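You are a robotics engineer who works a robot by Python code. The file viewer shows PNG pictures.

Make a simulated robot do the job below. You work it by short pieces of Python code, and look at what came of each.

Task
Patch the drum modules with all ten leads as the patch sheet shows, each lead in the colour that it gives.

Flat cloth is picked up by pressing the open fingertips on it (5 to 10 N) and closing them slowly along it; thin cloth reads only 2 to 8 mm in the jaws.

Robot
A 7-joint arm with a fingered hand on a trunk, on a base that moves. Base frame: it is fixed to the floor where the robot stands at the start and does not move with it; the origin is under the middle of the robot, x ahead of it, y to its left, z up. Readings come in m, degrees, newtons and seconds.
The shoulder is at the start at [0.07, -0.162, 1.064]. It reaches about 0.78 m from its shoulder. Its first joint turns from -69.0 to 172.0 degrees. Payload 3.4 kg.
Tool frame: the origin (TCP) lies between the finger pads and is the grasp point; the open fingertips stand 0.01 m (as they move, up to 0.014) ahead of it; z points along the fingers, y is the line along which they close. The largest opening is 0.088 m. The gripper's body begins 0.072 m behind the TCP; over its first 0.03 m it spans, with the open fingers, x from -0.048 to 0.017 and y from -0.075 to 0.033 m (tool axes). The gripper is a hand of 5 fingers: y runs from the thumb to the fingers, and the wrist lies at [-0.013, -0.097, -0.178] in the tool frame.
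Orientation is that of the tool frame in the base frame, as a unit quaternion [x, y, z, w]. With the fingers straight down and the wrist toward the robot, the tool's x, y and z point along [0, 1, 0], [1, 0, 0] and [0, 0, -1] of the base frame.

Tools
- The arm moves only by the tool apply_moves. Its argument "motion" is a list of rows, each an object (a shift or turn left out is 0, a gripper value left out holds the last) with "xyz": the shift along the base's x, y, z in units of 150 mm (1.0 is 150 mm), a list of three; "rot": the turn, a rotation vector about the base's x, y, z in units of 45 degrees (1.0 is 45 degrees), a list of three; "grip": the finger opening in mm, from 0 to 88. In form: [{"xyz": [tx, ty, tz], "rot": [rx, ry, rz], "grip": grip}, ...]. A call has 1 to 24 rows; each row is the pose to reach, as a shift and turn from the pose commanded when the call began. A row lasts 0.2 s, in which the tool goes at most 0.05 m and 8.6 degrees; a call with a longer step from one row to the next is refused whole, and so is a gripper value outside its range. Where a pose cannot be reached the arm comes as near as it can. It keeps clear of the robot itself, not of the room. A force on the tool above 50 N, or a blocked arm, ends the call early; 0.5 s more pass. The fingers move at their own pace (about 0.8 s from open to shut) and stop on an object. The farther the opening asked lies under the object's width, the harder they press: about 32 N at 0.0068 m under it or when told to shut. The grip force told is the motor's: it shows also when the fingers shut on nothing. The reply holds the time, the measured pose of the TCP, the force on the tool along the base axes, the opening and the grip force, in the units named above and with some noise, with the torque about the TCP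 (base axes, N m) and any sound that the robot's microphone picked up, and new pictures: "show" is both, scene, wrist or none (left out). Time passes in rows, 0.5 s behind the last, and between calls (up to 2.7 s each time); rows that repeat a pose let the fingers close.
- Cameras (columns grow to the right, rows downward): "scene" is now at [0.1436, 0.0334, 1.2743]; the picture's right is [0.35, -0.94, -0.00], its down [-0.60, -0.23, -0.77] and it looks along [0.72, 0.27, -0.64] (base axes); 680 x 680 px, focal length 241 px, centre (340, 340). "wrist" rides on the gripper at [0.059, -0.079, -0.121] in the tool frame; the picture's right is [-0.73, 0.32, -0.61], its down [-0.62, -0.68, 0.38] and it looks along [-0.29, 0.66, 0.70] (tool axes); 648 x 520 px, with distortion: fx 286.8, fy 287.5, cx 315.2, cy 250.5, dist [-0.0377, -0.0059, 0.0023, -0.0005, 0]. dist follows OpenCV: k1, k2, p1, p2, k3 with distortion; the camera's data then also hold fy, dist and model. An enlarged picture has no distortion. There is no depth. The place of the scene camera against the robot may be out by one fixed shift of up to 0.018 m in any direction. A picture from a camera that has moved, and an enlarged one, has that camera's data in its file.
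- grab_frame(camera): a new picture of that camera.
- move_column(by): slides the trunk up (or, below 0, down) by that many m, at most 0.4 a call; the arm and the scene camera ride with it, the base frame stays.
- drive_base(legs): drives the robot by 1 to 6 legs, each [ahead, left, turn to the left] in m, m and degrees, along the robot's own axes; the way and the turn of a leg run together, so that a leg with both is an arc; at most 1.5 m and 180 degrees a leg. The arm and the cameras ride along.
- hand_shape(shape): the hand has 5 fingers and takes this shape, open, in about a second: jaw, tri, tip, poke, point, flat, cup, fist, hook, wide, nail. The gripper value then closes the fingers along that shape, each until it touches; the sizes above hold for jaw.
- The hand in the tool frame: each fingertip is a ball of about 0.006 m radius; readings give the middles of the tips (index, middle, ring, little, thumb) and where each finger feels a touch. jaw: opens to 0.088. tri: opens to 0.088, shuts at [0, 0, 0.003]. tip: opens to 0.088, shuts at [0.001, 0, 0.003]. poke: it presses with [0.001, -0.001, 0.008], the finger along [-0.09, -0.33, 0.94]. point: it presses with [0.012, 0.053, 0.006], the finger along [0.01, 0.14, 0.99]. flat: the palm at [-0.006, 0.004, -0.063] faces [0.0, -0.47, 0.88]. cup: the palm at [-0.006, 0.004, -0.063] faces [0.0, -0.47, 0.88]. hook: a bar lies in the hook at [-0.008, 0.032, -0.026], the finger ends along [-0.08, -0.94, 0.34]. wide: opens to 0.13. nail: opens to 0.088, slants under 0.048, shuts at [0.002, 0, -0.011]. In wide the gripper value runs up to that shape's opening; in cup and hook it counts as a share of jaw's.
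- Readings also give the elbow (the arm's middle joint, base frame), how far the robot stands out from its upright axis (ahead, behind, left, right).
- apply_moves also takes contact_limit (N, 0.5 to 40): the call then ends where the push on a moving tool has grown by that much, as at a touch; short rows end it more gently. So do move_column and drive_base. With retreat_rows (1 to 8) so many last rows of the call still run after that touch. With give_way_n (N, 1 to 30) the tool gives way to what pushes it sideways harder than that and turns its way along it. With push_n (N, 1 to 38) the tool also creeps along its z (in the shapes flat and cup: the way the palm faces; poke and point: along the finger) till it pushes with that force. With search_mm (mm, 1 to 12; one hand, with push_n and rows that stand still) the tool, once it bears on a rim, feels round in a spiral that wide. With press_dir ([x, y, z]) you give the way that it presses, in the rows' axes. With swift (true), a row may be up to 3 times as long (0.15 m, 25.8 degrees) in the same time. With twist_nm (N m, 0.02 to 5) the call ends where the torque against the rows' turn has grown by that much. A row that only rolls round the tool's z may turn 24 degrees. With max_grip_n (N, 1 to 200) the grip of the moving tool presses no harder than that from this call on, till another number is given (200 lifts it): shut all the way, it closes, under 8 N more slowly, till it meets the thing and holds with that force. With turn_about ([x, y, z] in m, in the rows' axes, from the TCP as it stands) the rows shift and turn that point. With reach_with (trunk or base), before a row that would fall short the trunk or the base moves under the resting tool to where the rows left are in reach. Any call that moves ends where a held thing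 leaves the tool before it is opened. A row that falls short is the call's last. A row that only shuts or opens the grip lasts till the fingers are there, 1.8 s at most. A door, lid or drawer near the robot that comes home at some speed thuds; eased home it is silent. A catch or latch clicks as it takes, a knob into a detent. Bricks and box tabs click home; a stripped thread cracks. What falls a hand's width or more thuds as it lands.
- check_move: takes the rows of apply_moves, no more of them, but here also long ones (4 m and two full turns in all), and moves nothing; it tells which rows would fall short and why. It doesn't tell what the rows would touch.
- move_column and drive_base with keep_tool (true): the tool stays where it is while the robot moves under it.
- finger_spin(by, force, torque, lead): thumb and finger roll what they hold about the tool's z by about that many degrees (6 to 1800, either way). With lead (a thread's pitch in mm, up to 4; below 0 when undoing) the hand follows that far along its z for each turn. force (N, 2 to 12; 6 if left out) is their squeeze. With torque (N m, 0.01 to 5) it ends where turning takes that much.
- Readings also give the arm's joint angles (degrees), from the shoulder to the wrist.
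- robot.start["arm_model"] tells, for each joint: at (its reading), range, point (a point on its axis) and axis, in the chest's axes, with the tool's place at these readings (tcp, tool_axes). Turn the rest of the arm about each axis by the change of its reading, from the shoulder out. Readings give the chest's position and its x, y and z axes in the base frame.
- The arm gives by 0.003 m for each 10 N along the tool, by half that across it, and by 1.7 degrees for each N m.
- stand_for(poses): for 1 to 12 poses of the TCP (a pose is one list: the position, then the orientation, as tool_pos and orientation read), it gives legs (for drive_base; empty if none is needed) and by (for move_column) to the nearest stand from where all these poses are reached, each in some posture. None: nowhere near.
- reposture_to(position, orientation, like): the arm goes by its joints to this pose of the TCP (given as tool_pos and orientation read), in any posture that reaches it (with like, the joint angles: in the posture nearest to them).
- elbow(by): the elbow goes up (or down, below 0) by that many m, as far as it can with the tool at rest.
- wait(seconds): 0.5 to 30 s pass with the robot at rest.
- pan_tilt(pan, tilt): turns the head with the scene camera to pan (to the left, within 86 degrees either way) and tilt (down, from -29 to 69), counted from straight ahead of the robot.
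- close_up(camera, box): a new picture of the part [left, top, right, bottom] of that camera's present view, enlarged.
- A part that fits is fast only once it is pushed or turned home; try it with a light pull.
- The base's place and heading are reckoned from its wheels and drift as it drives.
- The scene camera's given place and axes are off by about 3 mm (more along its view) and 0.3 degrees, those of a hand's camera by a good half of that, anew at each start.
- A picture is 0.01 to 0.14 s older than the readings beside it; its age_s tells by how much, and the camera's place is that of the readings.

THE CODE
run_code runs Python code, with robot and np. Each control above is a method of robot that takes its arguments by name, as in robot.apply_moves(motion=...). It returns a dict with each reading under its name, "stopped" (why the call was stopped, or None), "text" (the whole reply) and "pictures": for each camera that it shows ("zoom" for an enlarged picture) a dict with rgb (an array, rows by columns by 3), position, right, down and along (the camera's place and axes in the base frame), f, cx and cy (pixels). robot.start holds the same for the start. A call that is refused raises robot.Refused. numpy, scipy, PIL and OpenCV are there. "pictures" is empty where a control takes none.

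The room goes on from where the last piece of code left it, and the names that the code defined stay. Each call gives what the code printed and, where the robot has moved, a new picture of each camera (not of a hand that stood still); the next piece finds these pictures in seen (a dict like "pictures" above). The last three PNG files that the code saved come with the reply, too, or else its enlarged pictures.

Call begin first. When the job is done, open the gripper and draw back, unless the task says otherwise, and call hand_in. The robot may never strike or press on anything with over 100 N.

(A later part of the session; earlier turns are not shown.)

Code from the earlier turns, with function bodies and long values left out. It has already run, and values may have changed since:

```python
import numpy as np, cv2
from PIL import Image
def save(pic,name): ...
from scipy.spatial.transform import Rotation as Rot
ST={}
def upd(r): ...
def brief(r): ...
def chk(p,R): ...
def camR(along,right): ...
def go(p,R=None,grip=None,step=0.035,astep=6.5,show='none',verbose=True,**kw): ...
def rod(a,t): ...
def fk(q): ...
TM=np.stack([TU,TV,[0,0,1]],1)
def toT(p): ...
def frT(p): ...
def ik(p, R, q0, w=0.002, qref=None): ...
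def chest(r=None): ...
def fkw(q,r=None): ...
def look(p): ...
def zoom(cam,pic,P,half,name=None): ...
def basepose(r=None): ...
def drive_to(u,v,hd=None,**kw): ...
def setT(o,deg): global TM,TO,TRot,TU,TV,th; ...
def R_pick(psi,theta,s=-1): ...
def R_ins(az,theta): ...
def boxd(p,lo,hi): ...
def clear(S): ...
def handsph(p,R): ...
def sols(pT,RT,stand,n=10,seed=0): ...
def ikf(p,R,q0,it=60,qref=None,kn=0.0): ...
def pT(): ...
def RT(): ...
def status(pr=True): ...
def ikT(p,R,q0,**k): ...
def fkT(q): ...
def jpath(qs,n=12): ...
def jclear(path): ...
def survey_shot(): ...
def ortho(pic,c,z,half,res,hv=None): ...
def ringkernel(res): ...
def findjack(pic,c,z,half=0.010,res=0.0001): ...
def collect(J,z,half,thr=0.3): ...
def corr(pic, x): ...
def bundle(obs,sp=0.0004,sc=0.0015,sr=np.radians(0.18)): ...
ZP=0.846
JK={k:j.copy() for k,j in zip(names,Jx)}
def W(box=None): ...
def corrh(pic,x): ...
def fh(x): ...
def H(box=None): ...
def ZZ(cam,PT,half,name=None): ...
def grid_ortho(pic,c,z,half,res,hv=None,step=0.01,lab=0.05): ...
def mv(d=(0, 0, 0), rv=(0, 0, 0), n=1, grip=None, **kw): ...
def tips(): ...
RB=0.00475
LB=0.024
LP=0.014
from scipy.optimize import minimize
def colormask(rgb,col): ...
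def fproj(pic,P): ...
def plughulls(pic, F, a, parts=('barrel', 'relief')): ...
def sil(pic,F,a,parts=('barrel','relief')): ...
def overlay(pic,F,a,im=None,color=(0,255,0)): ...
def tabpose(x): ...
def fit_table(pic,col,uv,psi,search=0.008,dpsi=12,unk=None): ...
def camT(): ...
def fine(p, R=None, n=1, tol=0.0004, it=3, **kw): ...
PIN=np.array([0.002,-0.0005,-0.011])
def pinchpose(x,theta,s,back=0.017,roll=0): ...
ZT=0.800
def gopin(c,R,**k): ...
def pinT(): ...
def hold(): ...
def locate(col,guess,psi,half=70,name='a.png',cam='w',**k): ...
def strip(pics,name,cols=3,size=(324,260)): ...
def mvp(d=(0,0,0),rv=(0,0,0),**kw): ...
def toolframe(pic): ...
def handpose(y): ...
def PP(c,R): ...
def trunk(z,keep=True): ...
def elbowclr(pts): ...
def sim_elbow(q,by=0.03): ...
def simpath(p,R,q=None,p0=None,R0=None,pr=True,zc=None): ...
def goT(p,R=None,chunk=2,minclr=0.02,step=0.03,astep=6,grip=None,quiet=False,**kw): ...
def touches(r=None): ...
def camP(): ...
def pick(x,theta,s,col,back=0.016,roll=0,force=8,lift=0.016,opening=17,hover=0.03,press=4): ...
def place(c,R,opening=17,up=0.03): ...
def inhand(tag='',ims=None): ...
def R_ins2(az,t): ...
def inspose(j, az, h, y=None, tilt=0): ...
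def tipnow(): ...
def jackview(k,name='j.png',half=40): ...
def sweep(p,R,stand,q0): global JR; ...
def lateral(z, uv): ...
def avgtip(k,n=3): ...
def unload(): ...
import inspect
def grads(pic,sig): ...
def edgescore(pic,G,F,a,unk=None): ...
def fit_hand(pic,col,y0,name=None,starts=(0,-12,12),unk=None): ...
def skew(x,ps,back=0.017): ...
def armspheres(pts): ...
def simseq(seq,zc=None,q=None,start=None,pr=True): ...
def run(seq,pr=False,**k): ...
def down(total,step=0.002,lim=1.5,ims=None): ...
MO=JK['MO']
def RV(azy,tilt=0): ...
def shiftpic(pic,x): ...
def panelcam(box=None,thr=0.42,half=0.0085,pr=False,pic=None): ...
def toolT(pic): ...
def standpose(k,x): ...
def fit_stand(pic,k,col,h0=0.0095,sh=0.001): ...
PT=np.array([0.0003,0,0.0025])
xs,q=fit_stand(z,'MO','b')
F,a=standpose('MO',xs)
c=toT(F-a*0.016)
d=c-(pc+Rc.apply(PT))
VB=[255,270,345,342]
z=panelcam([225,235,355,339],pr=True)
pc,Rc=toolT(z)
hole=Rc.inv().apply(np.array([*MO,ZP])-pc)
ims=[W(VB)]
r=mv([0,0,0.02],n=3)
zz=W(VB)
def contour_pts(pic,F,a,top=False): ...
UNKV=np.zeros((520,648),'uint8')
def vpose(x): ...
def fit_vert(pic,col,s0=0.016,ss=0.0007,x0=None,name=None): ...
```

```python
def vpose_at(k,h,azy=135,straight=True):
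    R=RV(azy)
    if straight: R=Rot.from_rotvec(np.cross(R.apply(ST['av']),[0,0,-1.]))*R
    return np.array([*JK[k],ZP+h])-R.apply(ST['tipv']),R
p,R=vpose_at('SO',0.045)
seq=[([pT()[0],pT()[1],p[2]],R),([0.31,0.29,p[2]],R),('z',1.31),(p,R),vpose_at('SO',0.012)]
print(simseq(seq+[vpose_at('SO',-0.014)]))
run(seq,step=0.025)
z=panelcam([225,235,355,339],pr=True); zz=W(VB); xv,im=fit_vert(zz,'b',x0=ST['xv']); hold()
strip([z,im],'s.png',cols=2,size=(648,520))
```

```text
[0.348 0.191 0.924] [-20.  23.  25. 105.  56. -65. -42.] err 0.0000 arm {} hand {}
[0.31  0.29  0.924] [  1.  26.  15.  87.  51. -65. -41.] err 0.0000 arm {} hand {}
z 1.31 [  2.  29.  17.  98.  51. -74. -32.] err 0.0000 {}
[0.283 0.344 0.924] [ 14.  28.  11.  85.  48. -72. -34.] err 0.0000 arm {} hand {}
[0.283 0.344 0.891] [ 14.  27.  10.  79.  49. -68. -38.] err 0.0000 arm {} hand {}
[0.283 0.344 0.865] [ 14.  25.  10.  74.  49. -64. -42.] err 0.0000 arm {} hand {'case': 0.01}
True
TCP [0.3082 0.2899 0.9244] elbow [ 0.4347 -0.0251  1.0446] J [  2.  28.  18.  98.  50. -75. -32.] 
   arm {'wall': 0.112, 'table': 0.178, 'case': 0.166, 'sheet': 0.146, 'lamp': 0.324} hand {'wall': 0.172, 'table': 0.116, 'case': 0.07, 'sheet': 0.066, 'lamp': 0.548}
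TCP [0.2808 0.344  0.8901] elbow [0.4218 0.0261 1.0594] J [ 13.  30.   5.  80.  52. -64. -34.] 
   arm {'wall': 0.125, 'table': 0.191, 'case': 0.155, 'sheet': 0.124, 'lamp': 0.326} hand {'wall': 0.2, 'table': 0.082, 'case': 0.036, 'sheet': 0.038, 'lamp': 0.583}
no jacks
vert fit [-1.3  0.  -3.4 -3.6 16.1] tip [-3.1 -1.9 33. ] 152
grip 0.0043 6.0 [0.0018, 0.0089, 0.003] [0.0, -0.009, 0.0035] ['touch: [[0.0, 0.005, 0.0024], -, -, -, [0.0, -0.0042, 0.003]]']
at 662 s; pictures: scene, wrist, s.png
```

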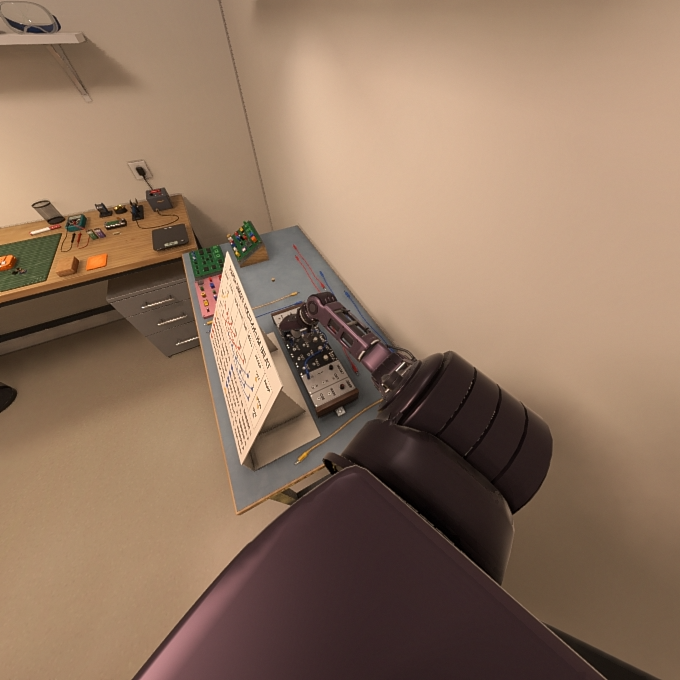

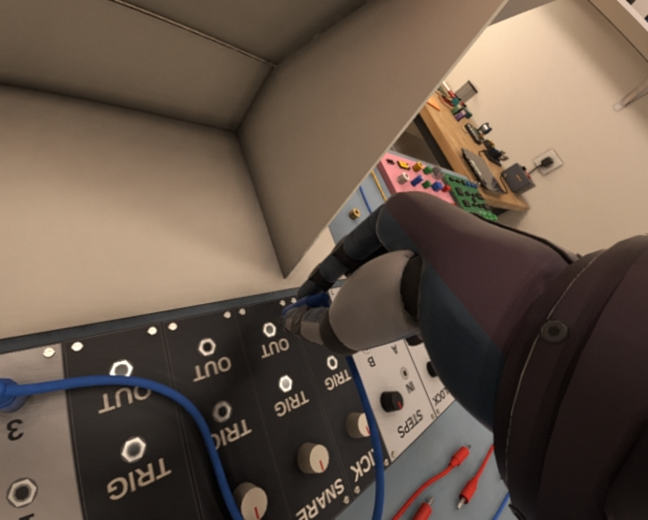

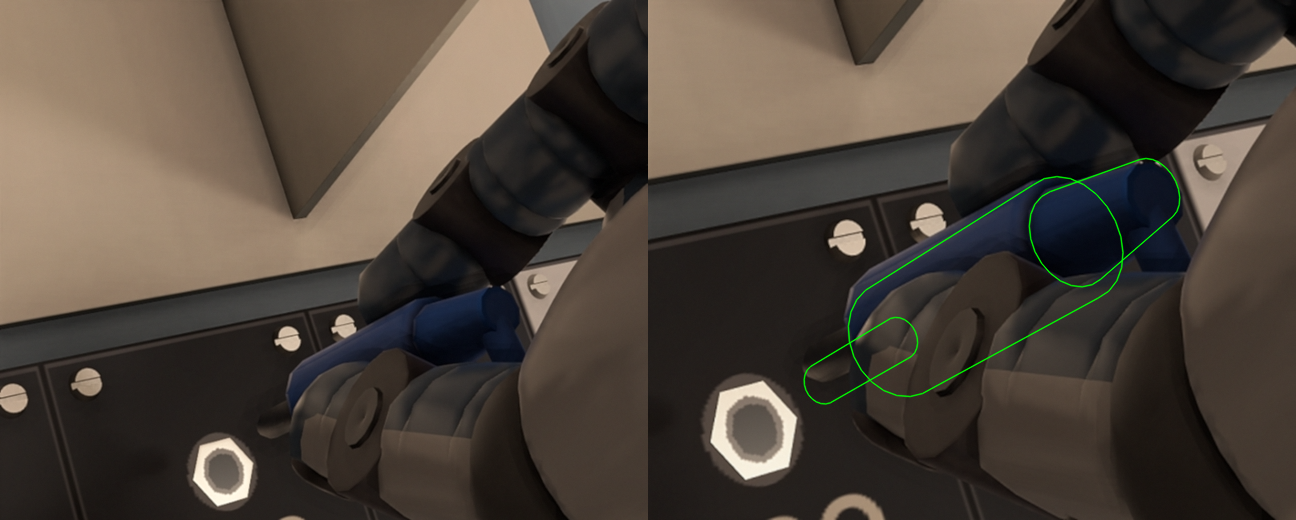

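```python
def gam(im,g=0.55): return (255*(im/255.)**g).astype('uint8')
z=W([190,290,350,418])
for k in JK:
    uv=fproj(z,frT([*JK[k],ZP])[None])[0]
    if 20<uv[0]<628 and 20<uv[1]<500:
        o=findjack(z,JK[k],ZP,half=0.0095); print(k,uv.round(),round(o[0],2),np.round(o[1],1),((o[2]-JK[k])*1000).round(1))
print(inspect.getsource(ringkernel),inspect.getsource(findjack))
Image.fromarray(np.hstack([gam(z['rgb']),gam(zz['rgb'])])).save('z.png')
Image.fromarray(np.hstack([colormask(zz['rgb'],'b')*255]).astype('uint8')).save('m.png')
```

```text
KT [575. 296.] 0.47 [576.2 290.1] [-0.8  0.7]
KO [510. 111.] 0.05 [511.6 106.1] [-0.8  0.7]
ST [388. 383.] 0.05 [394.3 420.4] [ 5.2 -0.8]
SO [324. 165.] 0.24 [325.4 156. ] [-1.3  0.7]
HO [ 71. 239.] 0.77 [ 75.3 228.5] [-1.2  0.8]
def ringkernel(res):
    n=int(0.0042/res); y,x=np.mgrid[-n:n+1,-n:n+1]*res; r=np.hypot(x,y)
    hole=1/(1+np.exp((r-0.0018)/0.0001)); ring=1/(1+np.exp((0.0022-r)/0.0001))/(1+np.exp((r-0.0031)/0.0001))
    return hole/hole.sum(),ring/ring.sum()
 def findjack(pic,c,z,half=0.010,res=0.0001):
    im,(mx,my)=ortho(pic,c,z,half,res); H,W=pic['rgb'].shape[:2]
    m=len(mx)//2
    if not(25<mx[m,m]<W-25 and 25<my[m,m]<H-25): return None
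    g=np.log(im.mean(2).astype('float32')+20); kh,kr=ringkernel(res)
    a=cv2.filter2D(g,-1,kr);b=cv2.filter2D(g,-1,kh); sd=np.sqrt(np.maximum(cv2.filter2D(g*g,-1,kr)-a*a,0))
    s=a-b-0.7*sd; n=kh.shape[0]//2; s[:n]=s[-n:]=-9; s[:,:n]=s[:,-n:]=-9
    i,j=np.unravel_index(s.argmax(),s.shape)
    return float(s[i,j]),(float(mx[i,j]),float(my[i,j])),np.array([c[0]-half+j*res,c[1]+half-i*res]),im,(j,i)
at 662 s; pictures: z.png, m.png
```

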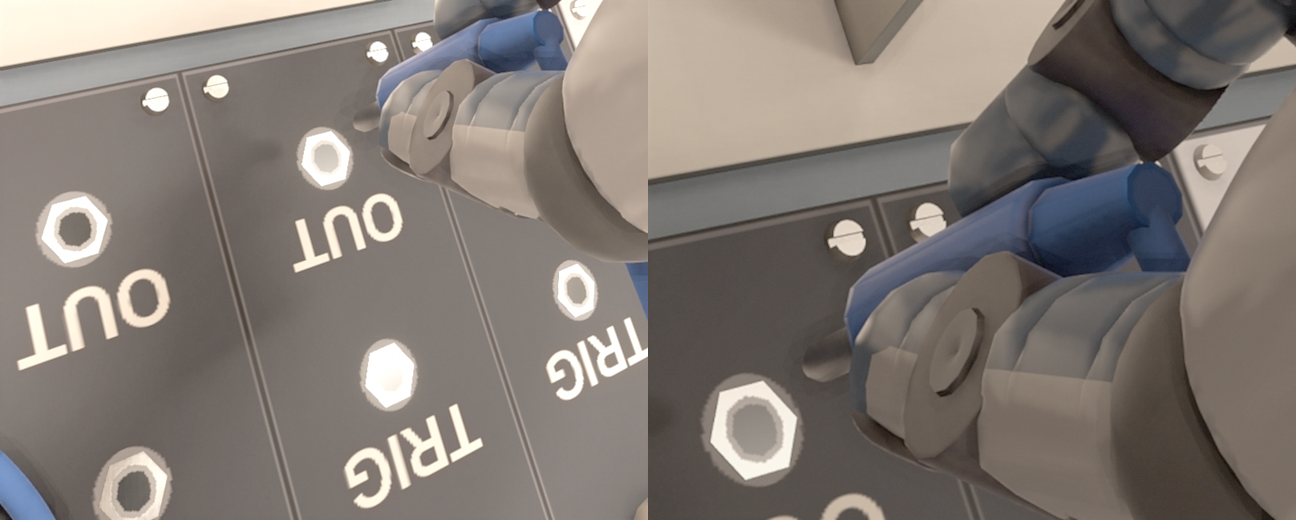

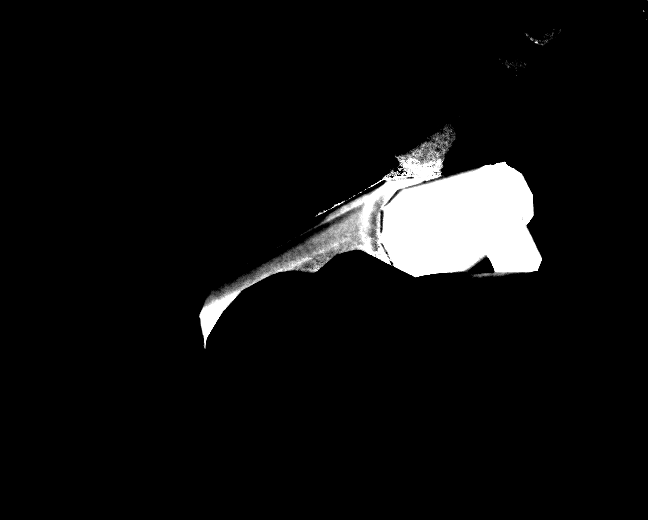

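```python
def colormask(rgb,col):
    f=cv2.GaussianBlur(rgb.astype('float32'),(0,0),0.8)+1; R_,G_,B_=f[...,0],f[...,1],f[...,2]
    if col=='b': x=(B_-G_)/(B_+G_+6); return np.clip((x-0.085)/0.05,0,1)*np.clip(((B_-R_)/(B_+R_)-0.06)/0.05,0,1)
    if col=='r': x=(R_-G_)/(R_+G_); return np.clip((x-0.25)/0.15,0,1)*np.clip((R_-55)/25,0,1)
    if col=='y': x=(G_-B_)/(G_+B_); return np.clip((x-0.25)/0.15,0,1)*np.clip((G_/R_-0.5)/0.1,0,1)
def gradmag(im):
    g=cv2.GaussianBlur(np.log(im.mean(2).astype('float32')+20),(0,0),1.3); gx=cv2.Sobel(g,-1,1,0)/8; gy=cv2.Sobel(g,-1,0,1)/8
    m=np.hypot(gx,gy)+1e-9; w=m/(m+0.015); return w*(gx*gx-gy*gy)/m**2,w*2*gx*gy/m**2
o=findjack(z,JK['HO'],ZP,half=0.0095); im,_=ortho(z,o[2],ZP,0.007,0.0001); c2,s2=gradmag(im)
yy,xx=np.mgrid[-70:71,-70:71]; rr=np.hypot(xx,yy); an=np.arctan2(yy,xx); rad=c2*np.cos(2*an)+s2*np.sin(2*an)
prof=np.array([rad[(rr>=i-0.5)&(rr<i+0.5)].mean() for i in range(1,70)]); print(prof.round(1))
Image.fromarray(cv2.resize(im,(423,423))).save('o.png')
xv,im=fit_vert(zz,'b',x0=ST['xv'],name='z.png')
```

```text
[-0.  -0.   0.   0.1  0.1  0.1  0.1  0.   0.  -0.  -0.  -0.  -0.   0.   0.   0.   0.2  0.4  0.7  0.8  0.9  0.9  0.9  0.8  0.7  0.6  0.7  0.7  0.8  0.8  0.7
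  0.5  0.3  0.1  0.   0.1  0.2  0.4  0.5  0.6  0.7  0.7  0.6  0.5  0.5  0.5  0.6  0.7  0.8  0.8  0.8  0.8  0.7  0.5  0.3  0.2  0.1  0.   0.   0.   0.   0.
  0.   0.   0.   0.   0.   0.   0. ]
vert fit [-0.7  0.  -2.1 -1.3 15.6] tip [-1.8 -0.6 32.5] 217
at 662 s; pictures: o.png, z.png
```

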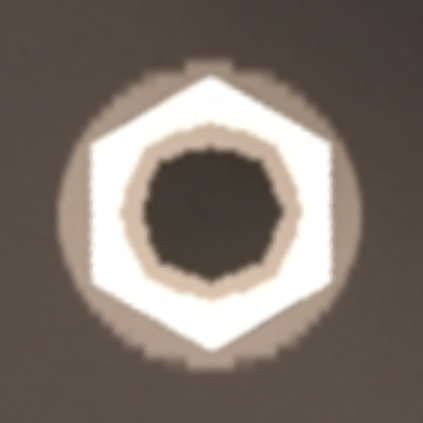

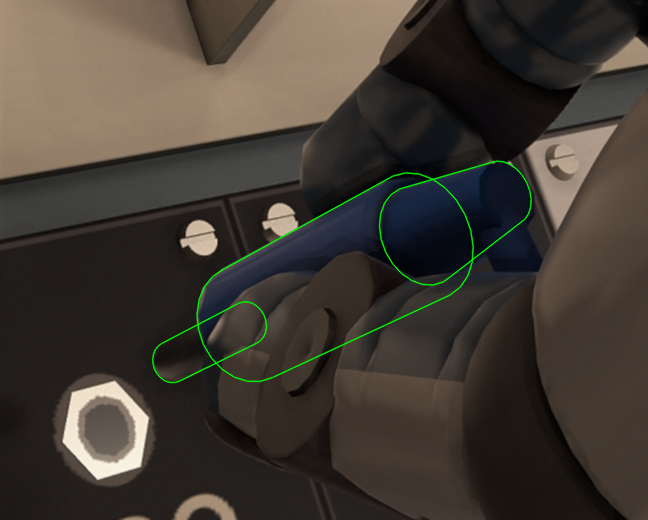

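```python
mk=(rr<=56).astype('float32'); TC=(c2*mk)[12:-12,12:-12].astype('float32'); TS=(s2*mk)[12:-12,12:-12].astype('float32')
TC=(TC+TC[::-1,::-1])/2; TS=(TS+TS[::-1,::-1])/2; TE=float((TC**2+TS**2).sum())
def findjack(pic,c,z,half=0.010,res=0.0001):
    im,(mx,my)=ortho(pic,c,z,half,res); a,b=gradmag(im)
    s=(cv2.filter2D(a,-1,TC)+cv2.filter2D(b,-1,TS))/TE; n=58; s[:n]=s[-n:]=-9; s[:,:n]=s[:,-n:]=-9
    i,j=np.unravel_index(s.argmax(),s.shape)
    return float(s[i,j]),(float(mx[i,j]),float(my[i,j])),np.array([c[0]-half+j*res,c[1]+half-i*res])
for k in ('KT','KO','ST','SO','HO','HT'):
    o=findjack(z,JK[k],ZP,half=0.0095); print(k,round(o[0],2),((o[2]-JK[k])*1000).round(1))
PB=[190,262,370,406]
def tiperr(k,pr=False):
    z=panelcam(PB,thr=0.4,half=0.0095,pr=pr); pc,Rc=toolT(z); e=pc+Rc.apply(ST['tipv'])-[*JK[k],ZP]
    print('tip err',(e*1000).round(2),'n',z['n'],k in z['obs'],'axis',np.degrees(Rc.apply(ST['av'])[:2]).round(1)); return e,z
e,z=tiperr('SO',True); r=mv([-e[0],-e[1],0.004-e[2]],n=3,contact_limit=2)
e,z=tiperr('SO',True); save(z,'z.png')
```

```text
KT 0.91 [-0.9  0.6]
KO 0.2 [-1.3 -3.7]
ST 0.68 [-1.   0.6]
SO 0.9 [-1.1  0.6]
HO 1.0 [-1.2  0.7]
HT 0.81 [-1.2  0.6]
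panel ['KT', 'ST', 'SO', 'HO'] shift [ 1.  -0.7 -0.2] [ 0.04 -0.01  0.14] res 0.5
tip err [-2.39 -0.43 12.13] n 4 True axis [-1.4  0.6]
panel ['KT', 'ST', 'SO', 'HO'] shift [ 1.5 -0.9  0.6] [ 0.04 -0.03  0.12] res 0.5
tip err [-0.31 -1.62  3.75] n 4 True axis [-1.3  0.5]
at 664 s; pictures: scene, wrist, z.png
```

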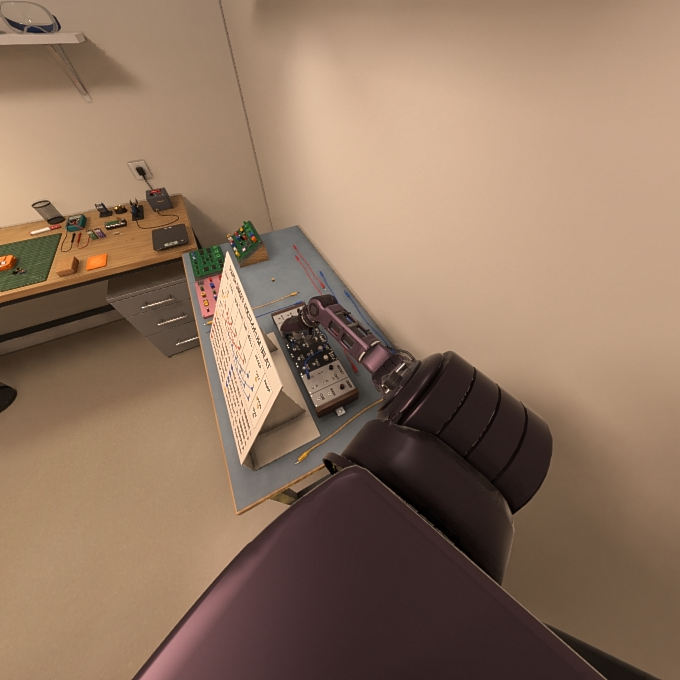

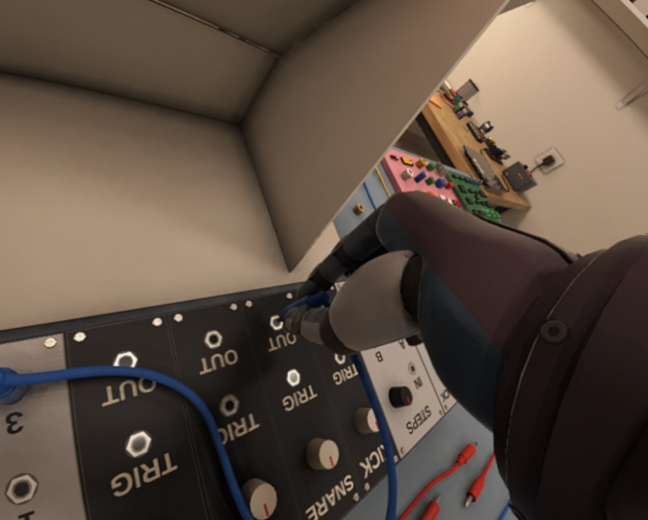

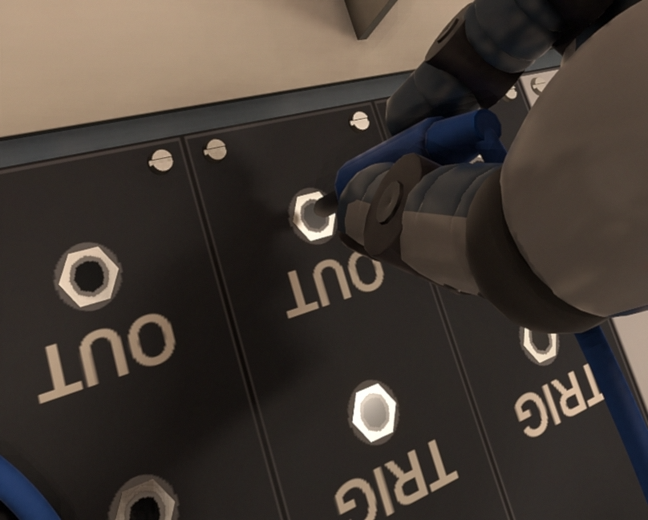

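```python
for i in range(4):
    r=mv([-e[0],-e[1],0.002-e[2]],n=3); e,z=tiperr('SO')
    if np.hypot(*e[:2])<0.0005: break
ims=[W(VB)]
for i in range(4):
    r=mv([-e[0]*0.7,-e[1]*0.7,-0.002],n=2,contact_limit=2); print(r['force'],r['stopped'],r['grip_width']); e,z=tiperr('SO'); ims.append(W(VB))
    if r['stopped'] or r['force'][2]>2.2: break
strip([gam(i['rgb'],0.7) for i in ims],'s.png',cols=3,size=(432,347))
```

```text
tip err [-0.18 -0.1   1.65] n 4 True axis [-1.3  0.5]
[-0.4, -0.7, 0.1] None 0.0043
tip err [ 0.61 -0.45 -0.58] n 3 True axis [-1.3  0.6]
[0.1, 0.3, 0.7] None 0.0043
tip err [-0.31 -0.04 -2.5 ] n 4 True axis [-1.4  0.5]
[-0.5, -0.7, 1.3] None 0.0045
tip err [ 0.1  -0.12 -3.47] n 3 True axis [-1.3  0.6]
[0.2, -0.4, 2.1] None 0.0061
tip err [-0.23 -0.02 -5.57] n 3 True axis [-1.3  0.6]
at 668 s; pictures: scene, wrist, s.png
```

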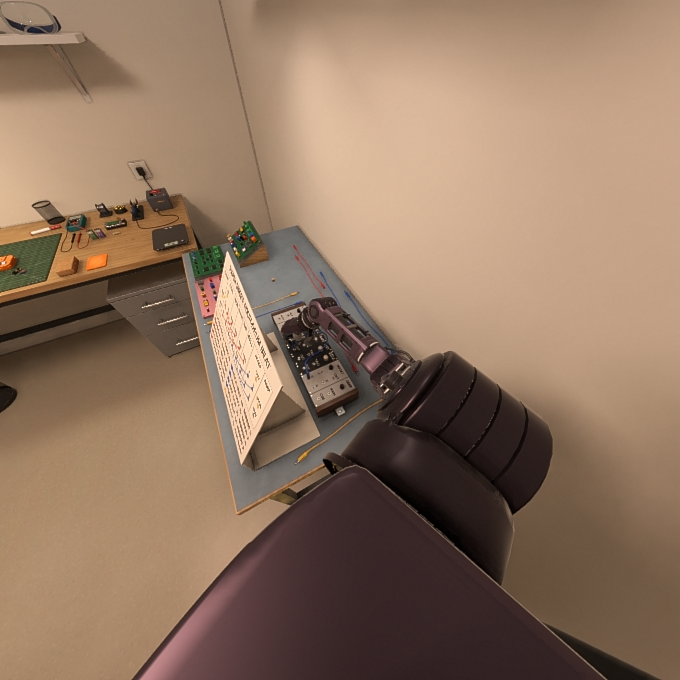

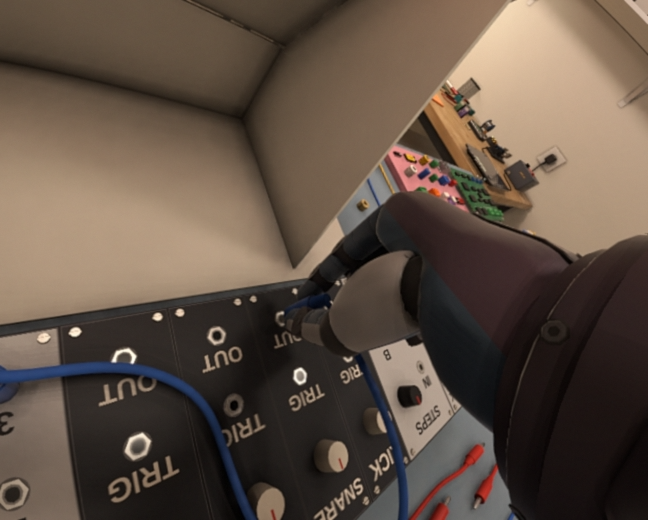

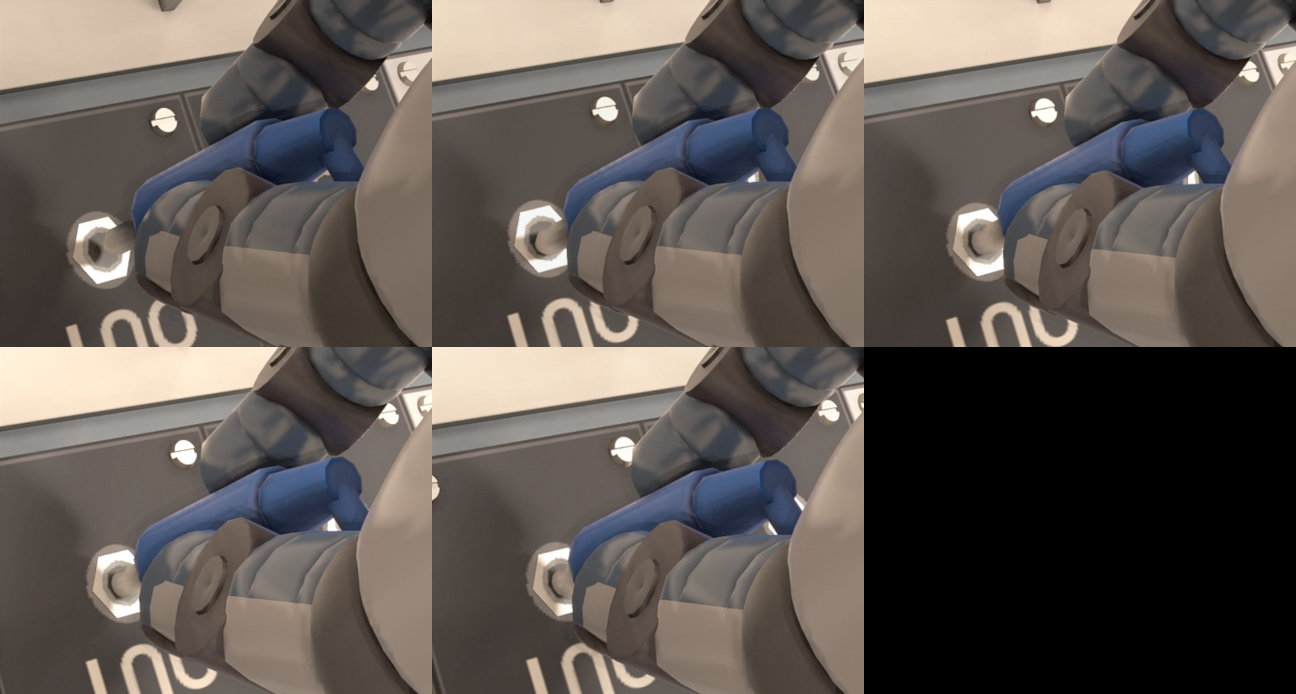

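```python
def heard(r=None):
    r=r or ST['r']; return [l for l in r['text'].split('\n') if l.startswith('heard')]
r=mv(grip=0,n=4,max_grip_n=20); hold(); ims=[W(VB)]
for i in range(8):
    r=mv([0,0,-0.0018],n=2); print(i,r['force'],r['grip_width'],r['grasp_force'],heard()); 
    if i%2 or heard(): ims.append(W(VB))
    if heard() or r['force'][2]>16 or r['grip_width']<0.001: break
e,z=tiperr('SO')
strip([gam(i['rgb'],0.7) for i in ims],'s.png',cols=3,size=(432,347))
```

```text
grip 0.0 14.2 [0.0026, -0.0016, 0.0012] [-0.0043, -0.004, 0.001] ['touch: [[-0.0005, 0.0074, -0.008], -, -, -, -]']
0 [0.2, -0.4, -0.3] 0.0 13.7 []
tip err [ 0.12 -1.16 -8.47] n 4 True axis [-1.4  0.6]
at 670 s; pictures: scene, wrist, s.png
```

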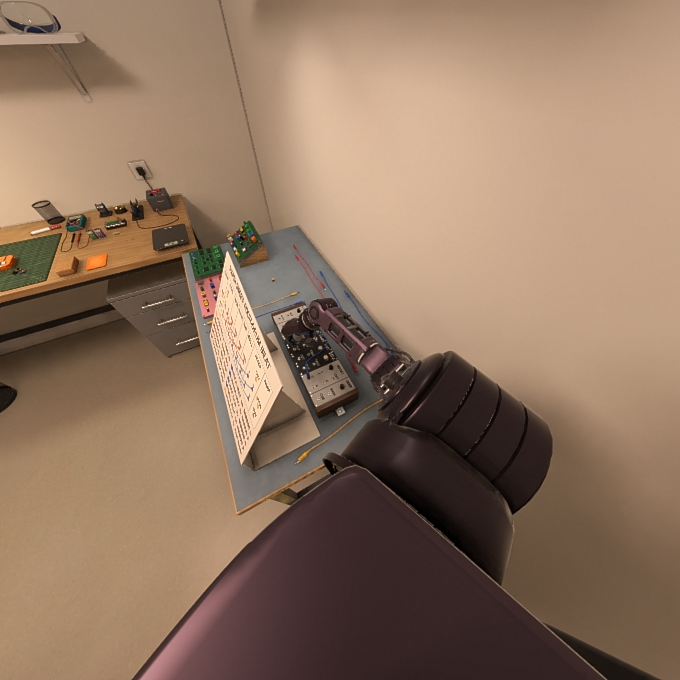

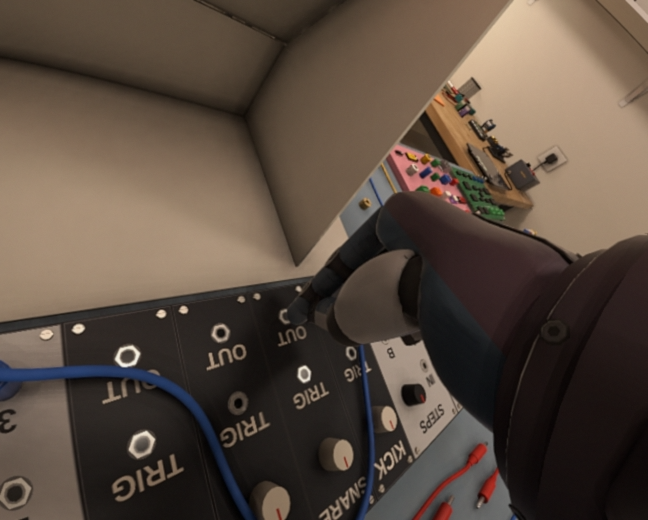

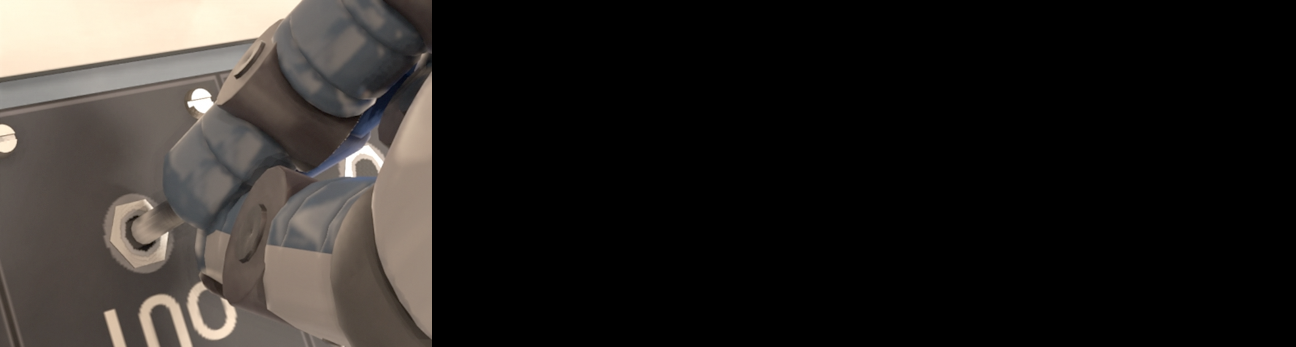

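```python
a=ZZ('h',[0.29,0.35,0.87],57); b=W([255,260,365,348]); Image.fromarray(gam(a['rgb'],0.7)).save('a.png'); Image.fromarray(gam(b['rgb'],0.6)).save('b.png'); print(touches(),ST['r']['fingertips'])
```

```text
none [[0.0035, -0.0066, -0.0014], [-0.0072, -0.0027, -0.0457], [-0.0211, -0.0049, -0.052], [-0.03, -0.0052, -0.0579], [-0.005, 0.0022, -0.0012]]
at 670 s; pictures: a.png, b.png
```

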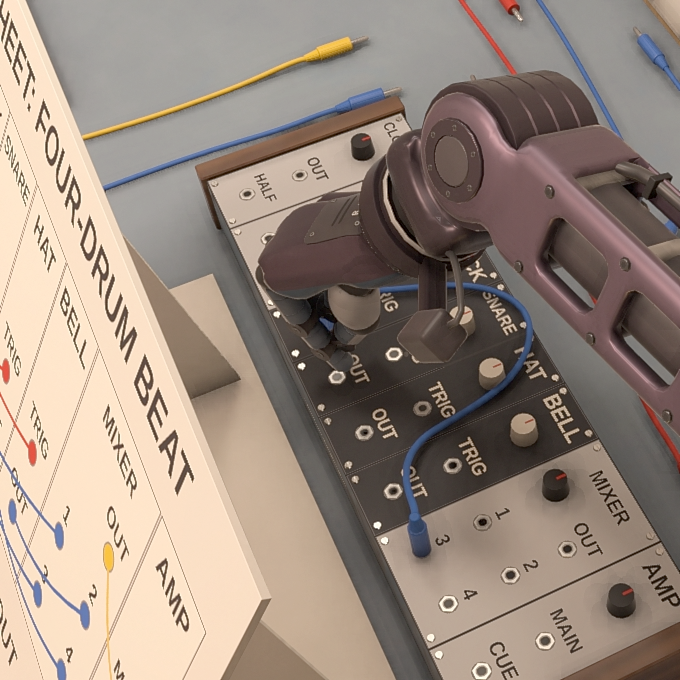

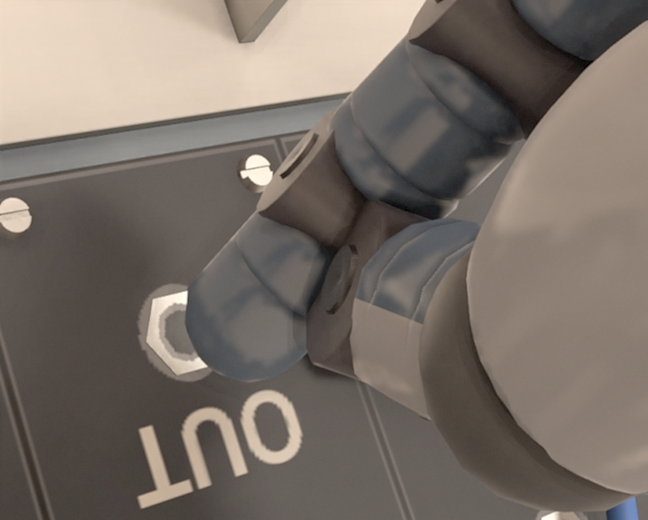

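```python
r=mv(grip=14,n=3,max_grip_n=5); print(touches(),r['fingertips'],heard()); ims=[W([225,235,395,371])]
r=mv([0,0,0.03],n=5); print(touches(),heard()); ims.append(W([225,235,395,371]))
r=mv([0,0,0.02],n=3); print(touches(),heard())
strip([gam(i['rgb'],0.7) for i in ims],'s.png',cols=2,size=(648,520)); a=ZZ('h',[0.29,0.35,0.87],57,'a.png')
```

```text
none [[0.0003, 0.0131, 0.0038], [-0.0071, -0.003, -0.0396], [-0.0209, -0.0064, -0.0462], [-0.0299, -0.0071, -0.0525], [-0.0003, -0.0142, 0.002]] []
none []
none []
at 674 s; pictures: scene, wrist, s.png, a.png
```

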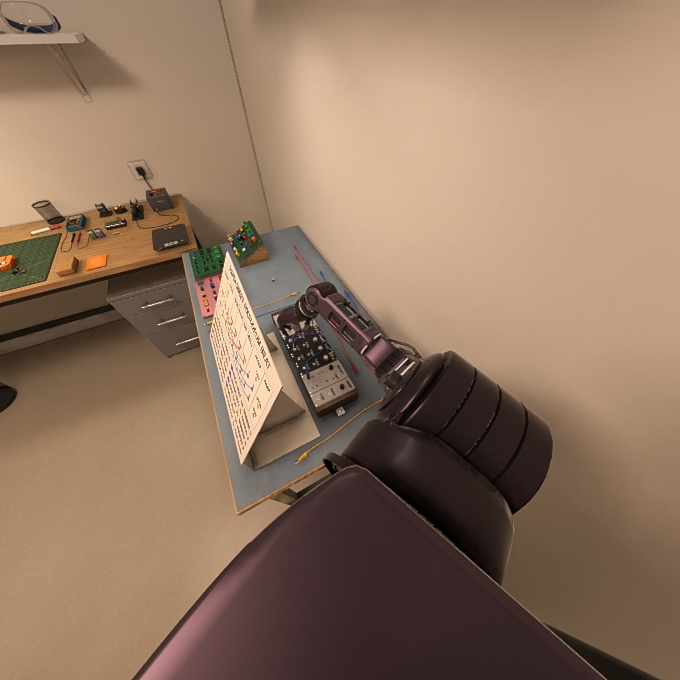

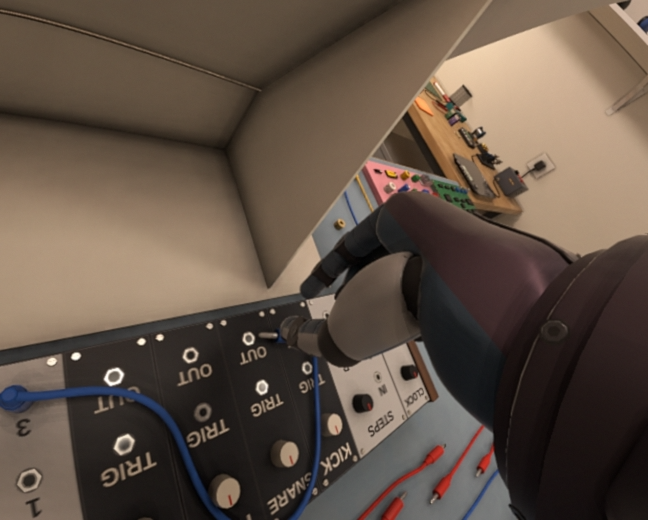

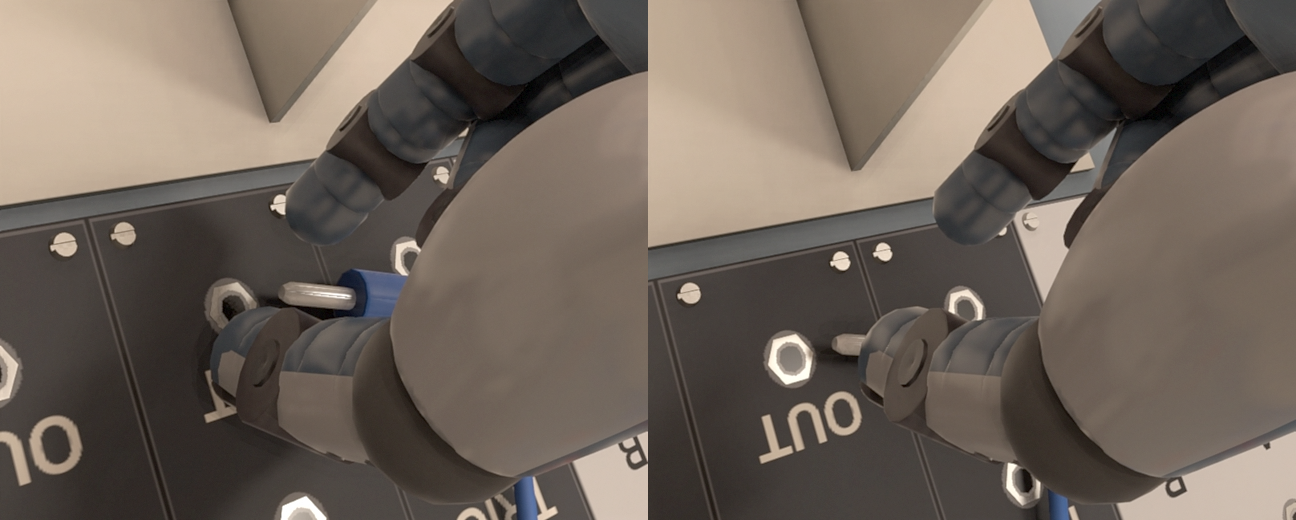

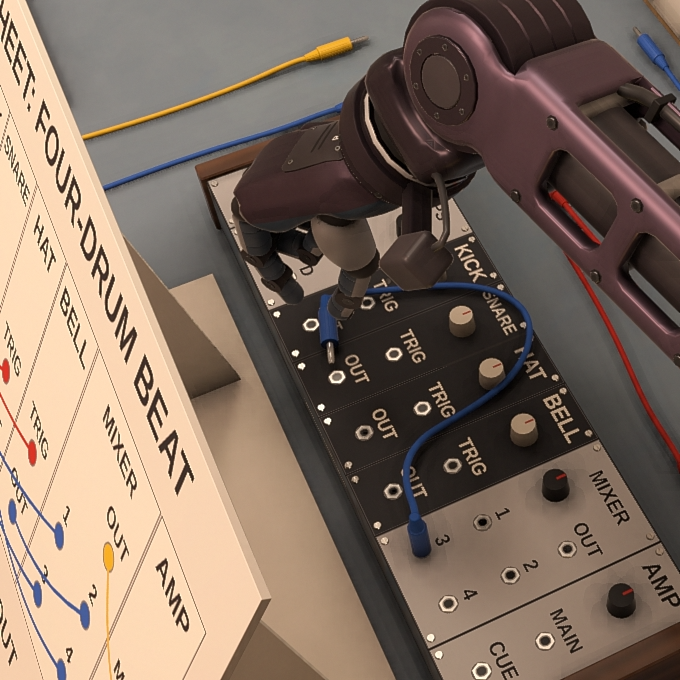

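```python
ZS=ZT
def tabpose(x):
    ps=np.radians(x[2]); return frT([x[0],x[1],ZS+RB]),TM@np.array([np.cos(ps),np.sin(ps),0])
def pinchpose(x,theta,s,back=0.017,roll=0):
    ps=np.radians(x[2]); a=np.array([np.cos(ps),np.sin(ps),0]); R=R_pick(x[2],theta,s)
    if roll: R=Rot.from_rotvec(a*roll,degrees=True)*R
    c=np.array([x[0],x[1],ZS+0.006])-a*back
    return c-R.apply(PIN),R
def locate(col,guess,psi,half=70,name='a.png',cam='w',**k):
    a=ZZ(cam,[guess[0]-0.012*np.cos(np.radians(psi)),guess[1]-0.012*np.sin(np.radians(psi)),ZS+RB],half)
    x,qv=fit_table(a,col,guess,psi,**k)
    G=grads(a,1.6); S=np.array([0.0005,0.0005,1.5])
    o=minimize(lambda y:-edgescore(a,G,*tabpose(x+y*S)),np.zeros(3),method='Nelder-Mead',options=dict(initial_simplex=np.vstack([np.zeros(3),np.eye(3)]),xatol=0.05,fatol=0.05))
    x=x+o.x*S; print('plug',x.round(4),'fit',round(qv,2),round(-o.fun))
    if name: Image.fromarray(overlay(a,*tabpose(x))).save(name)
    return x,qv
ZS=ZP
r=upd(robot.hand_shape(shape='nail')); r=mv(grip=15,max_grip_n=5)
run([PP([0.288,0.395,0.915],R_pick(-95,78,1))])
x,qv=locate('b',[0.286,0.367],-90,half=60,dpsi=24)
```

```text
[0.287 0.395 0.904] [ 63.  28. -16.   2.  65. -79. -98.] err 0.0187 arm {} hand {}
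Traceback (most recent call last):
  File "code137", line 19, in <module>
    run([PP([0.288,0.395,0.915],R_pick(-95,78,1))])
    ~~~^^^^^^^^^^^^^^^^^^^^^^^^^^^^^^^^^^^^^^^^^^^^
  File "code112", line 24, in run
    if not simseq(seq,pr=pr): raise RuntimeError('path check failed')
                              ^^^^^^^^^^^^^^^^^^^^^^^^^^^^^^^^^^^^^^^
RuntimeError: path check failed
at 677 s; pictures: scene, wrist
```

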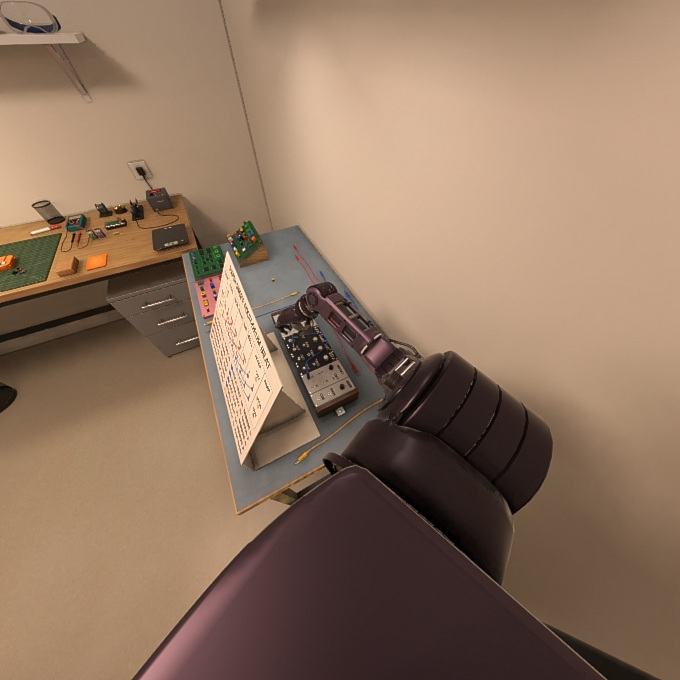

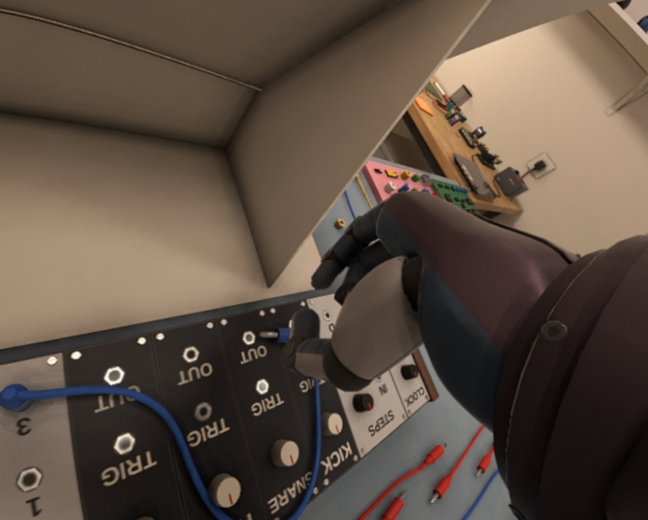

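```python
r=mv([0,0.02,0.01],n=3)
x,qv=locate('b',[0.286,0.367],-90,half=60,dpsi=24)
def feas(p,R,zs=(1.1,1.18,1.26,1.34,1.42),stand=None,q0=None):
    (u,v),h=basepose() if stand is None else (stand[:2],stand[2]); out=[]
    for zc in zs:
        o=sweep(p,R,(u,v,h,zc),np.array([0,25,20,80,60,-65,-90.]) if q0 is None else q0)
        out.append(None if o is None else o)
    return out
def fs(p,R,**k): return ' '.join('  -- ' if o is None else f'{o[0]:5.0f}' for o in feas(p,R,**k))
for th_ in (70,76,82,90):
    for ps in (x[2],x[2]-20):
        print(th_,round(ps),fs(*pinchpose(skew(x,ps),th_,1)))
```

```text
plug [   0.2854    0.3661 -106.0306] fit 0.81 216
70 -106     3   --    --    --    -- 
70 -126    20    26   --    --    -- 
76 -106    12    13   --    --    -- 
76 -126    16    24    31   --    -- 
82 -106    20    23   --    --    -- 
82 -126    15    22    34   --    -- 
90 -106    17    25    32   --    -- 
90 -126    14    21    31    30   --
at 678 s; pictures: scene, wrist, a.png
```

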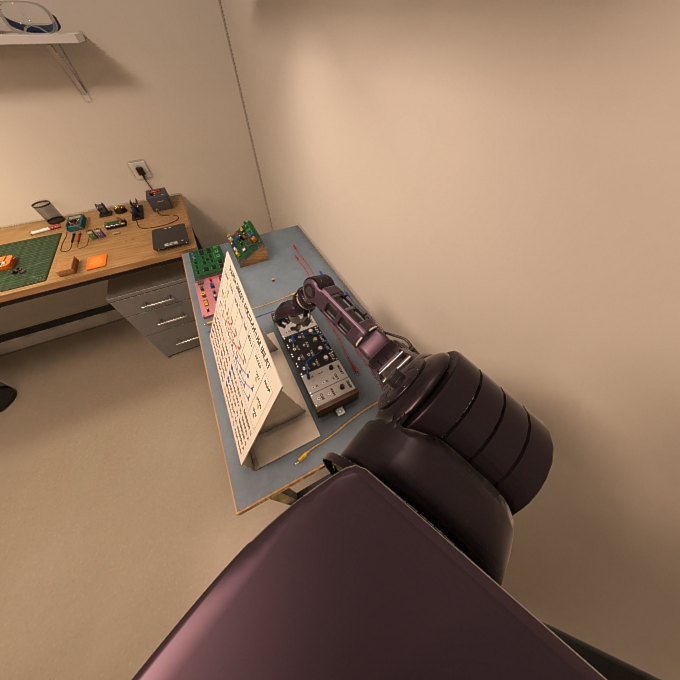

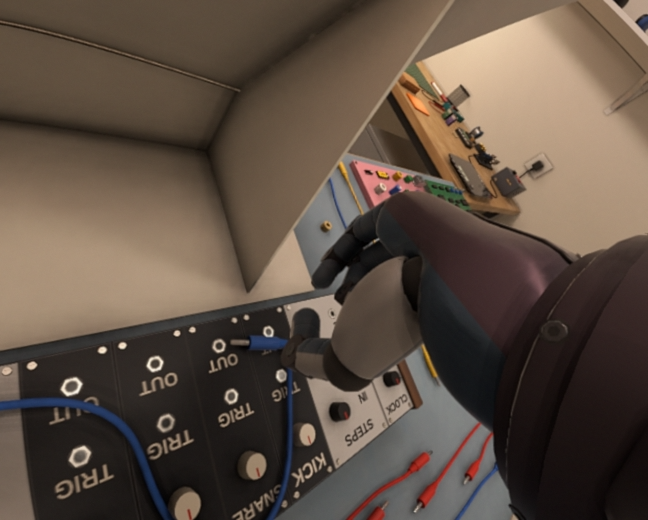

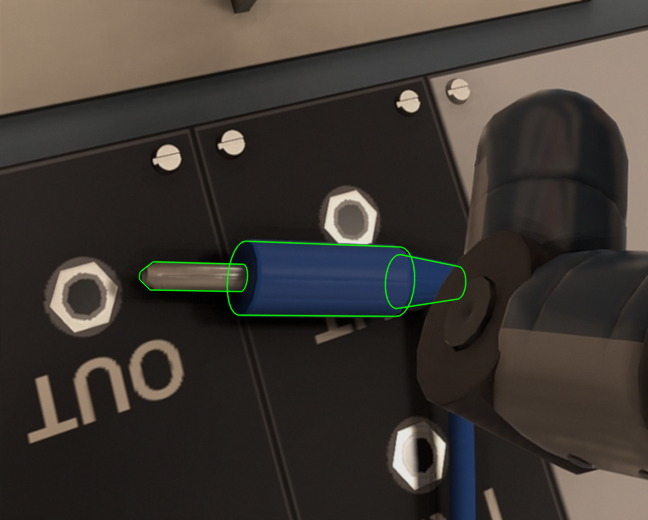

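```python
run([('z',1.18)])
y=pick(x,77,1,'b',back=0.017,opening=15,force=8); print(ST['off'],ST['back'],ST['q'])
```

```text
TCP [0.2827 0.3642 0.9308] elbow [0.4624 0.0809 0.9956] J [ 26.  45.  -1.  95.  60. -81. -14.] 
   arm {'wall': 0.085, 'table': 0.128, 'case': 0.099, 'sheet': 0.123, 'lamp': 0.454} hand {'wall': 0.199, 'table': 0.122, 'case': 0.076, 'sheet': 0.04, 'lamp': 0.542}
TCP [0.2827 0.3642 0.9308] elbow [0.4624 0.0809 0.9956] J [ 26.  45.  -1.  95.  60. -81. -14.] 
   arm {'wall': 0.085, 'table': 0.128, 'case': 0.099, 'sheet': 0.123, 'lamp': 0.454} hand {'wall': 0.199, 'table': 0.122, 'case': 0.076, 'sheet': 0.04, 'lamp': 0.542}
TCP [0.2901 0.3816 0.8704] elbow [0.4288 0.1432 1.0615] J [ 52.  47. -37.  48.  94. -82. -60.] 
   arm {'wall': 0.118, 'table': 0.194, 'case': 0.15, 'sheet': 0.098, 'lamp': 0.453} hand {'wall': 0.172, 'table': 0.062, 'case': 0.016, 'sheet': 0.042, 'lamp': 0.604}
down: err mm [-0.2  0.9  0.6] F [0.2, -1.0, 4.5] touch: [[-0.0017, 0.0134, -0.0051], -, -, -, [-0.0007, -0.0107, -0.0051]]
grip 0.0085 4.8 [0.0024, 0.0084, -0.0107] [0.0022, -0.0101, -0.0126] ['touch: [[0.0021, 0.0055, -0.0094], -, -, -, [-0.0002, -0.0087, -0.0085]]']
grip 0.0057 3.6 [0.0026, 0.0082, -0.0106] [0.0029, -0.0108, -0.0122] ['touch: [[0.0028, 0.0033, -0.0099], -, -, -, [0.0022, -0.0055, -0.0115]]']
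in hand [-75.1  -0.2  18.2  -2.9  -0.4] None
[-0.0009  0.0004  0.0033] 0.01758696158430314 178.39572101245625
at 692 s; pictures: scene, wrist, pick.png
```

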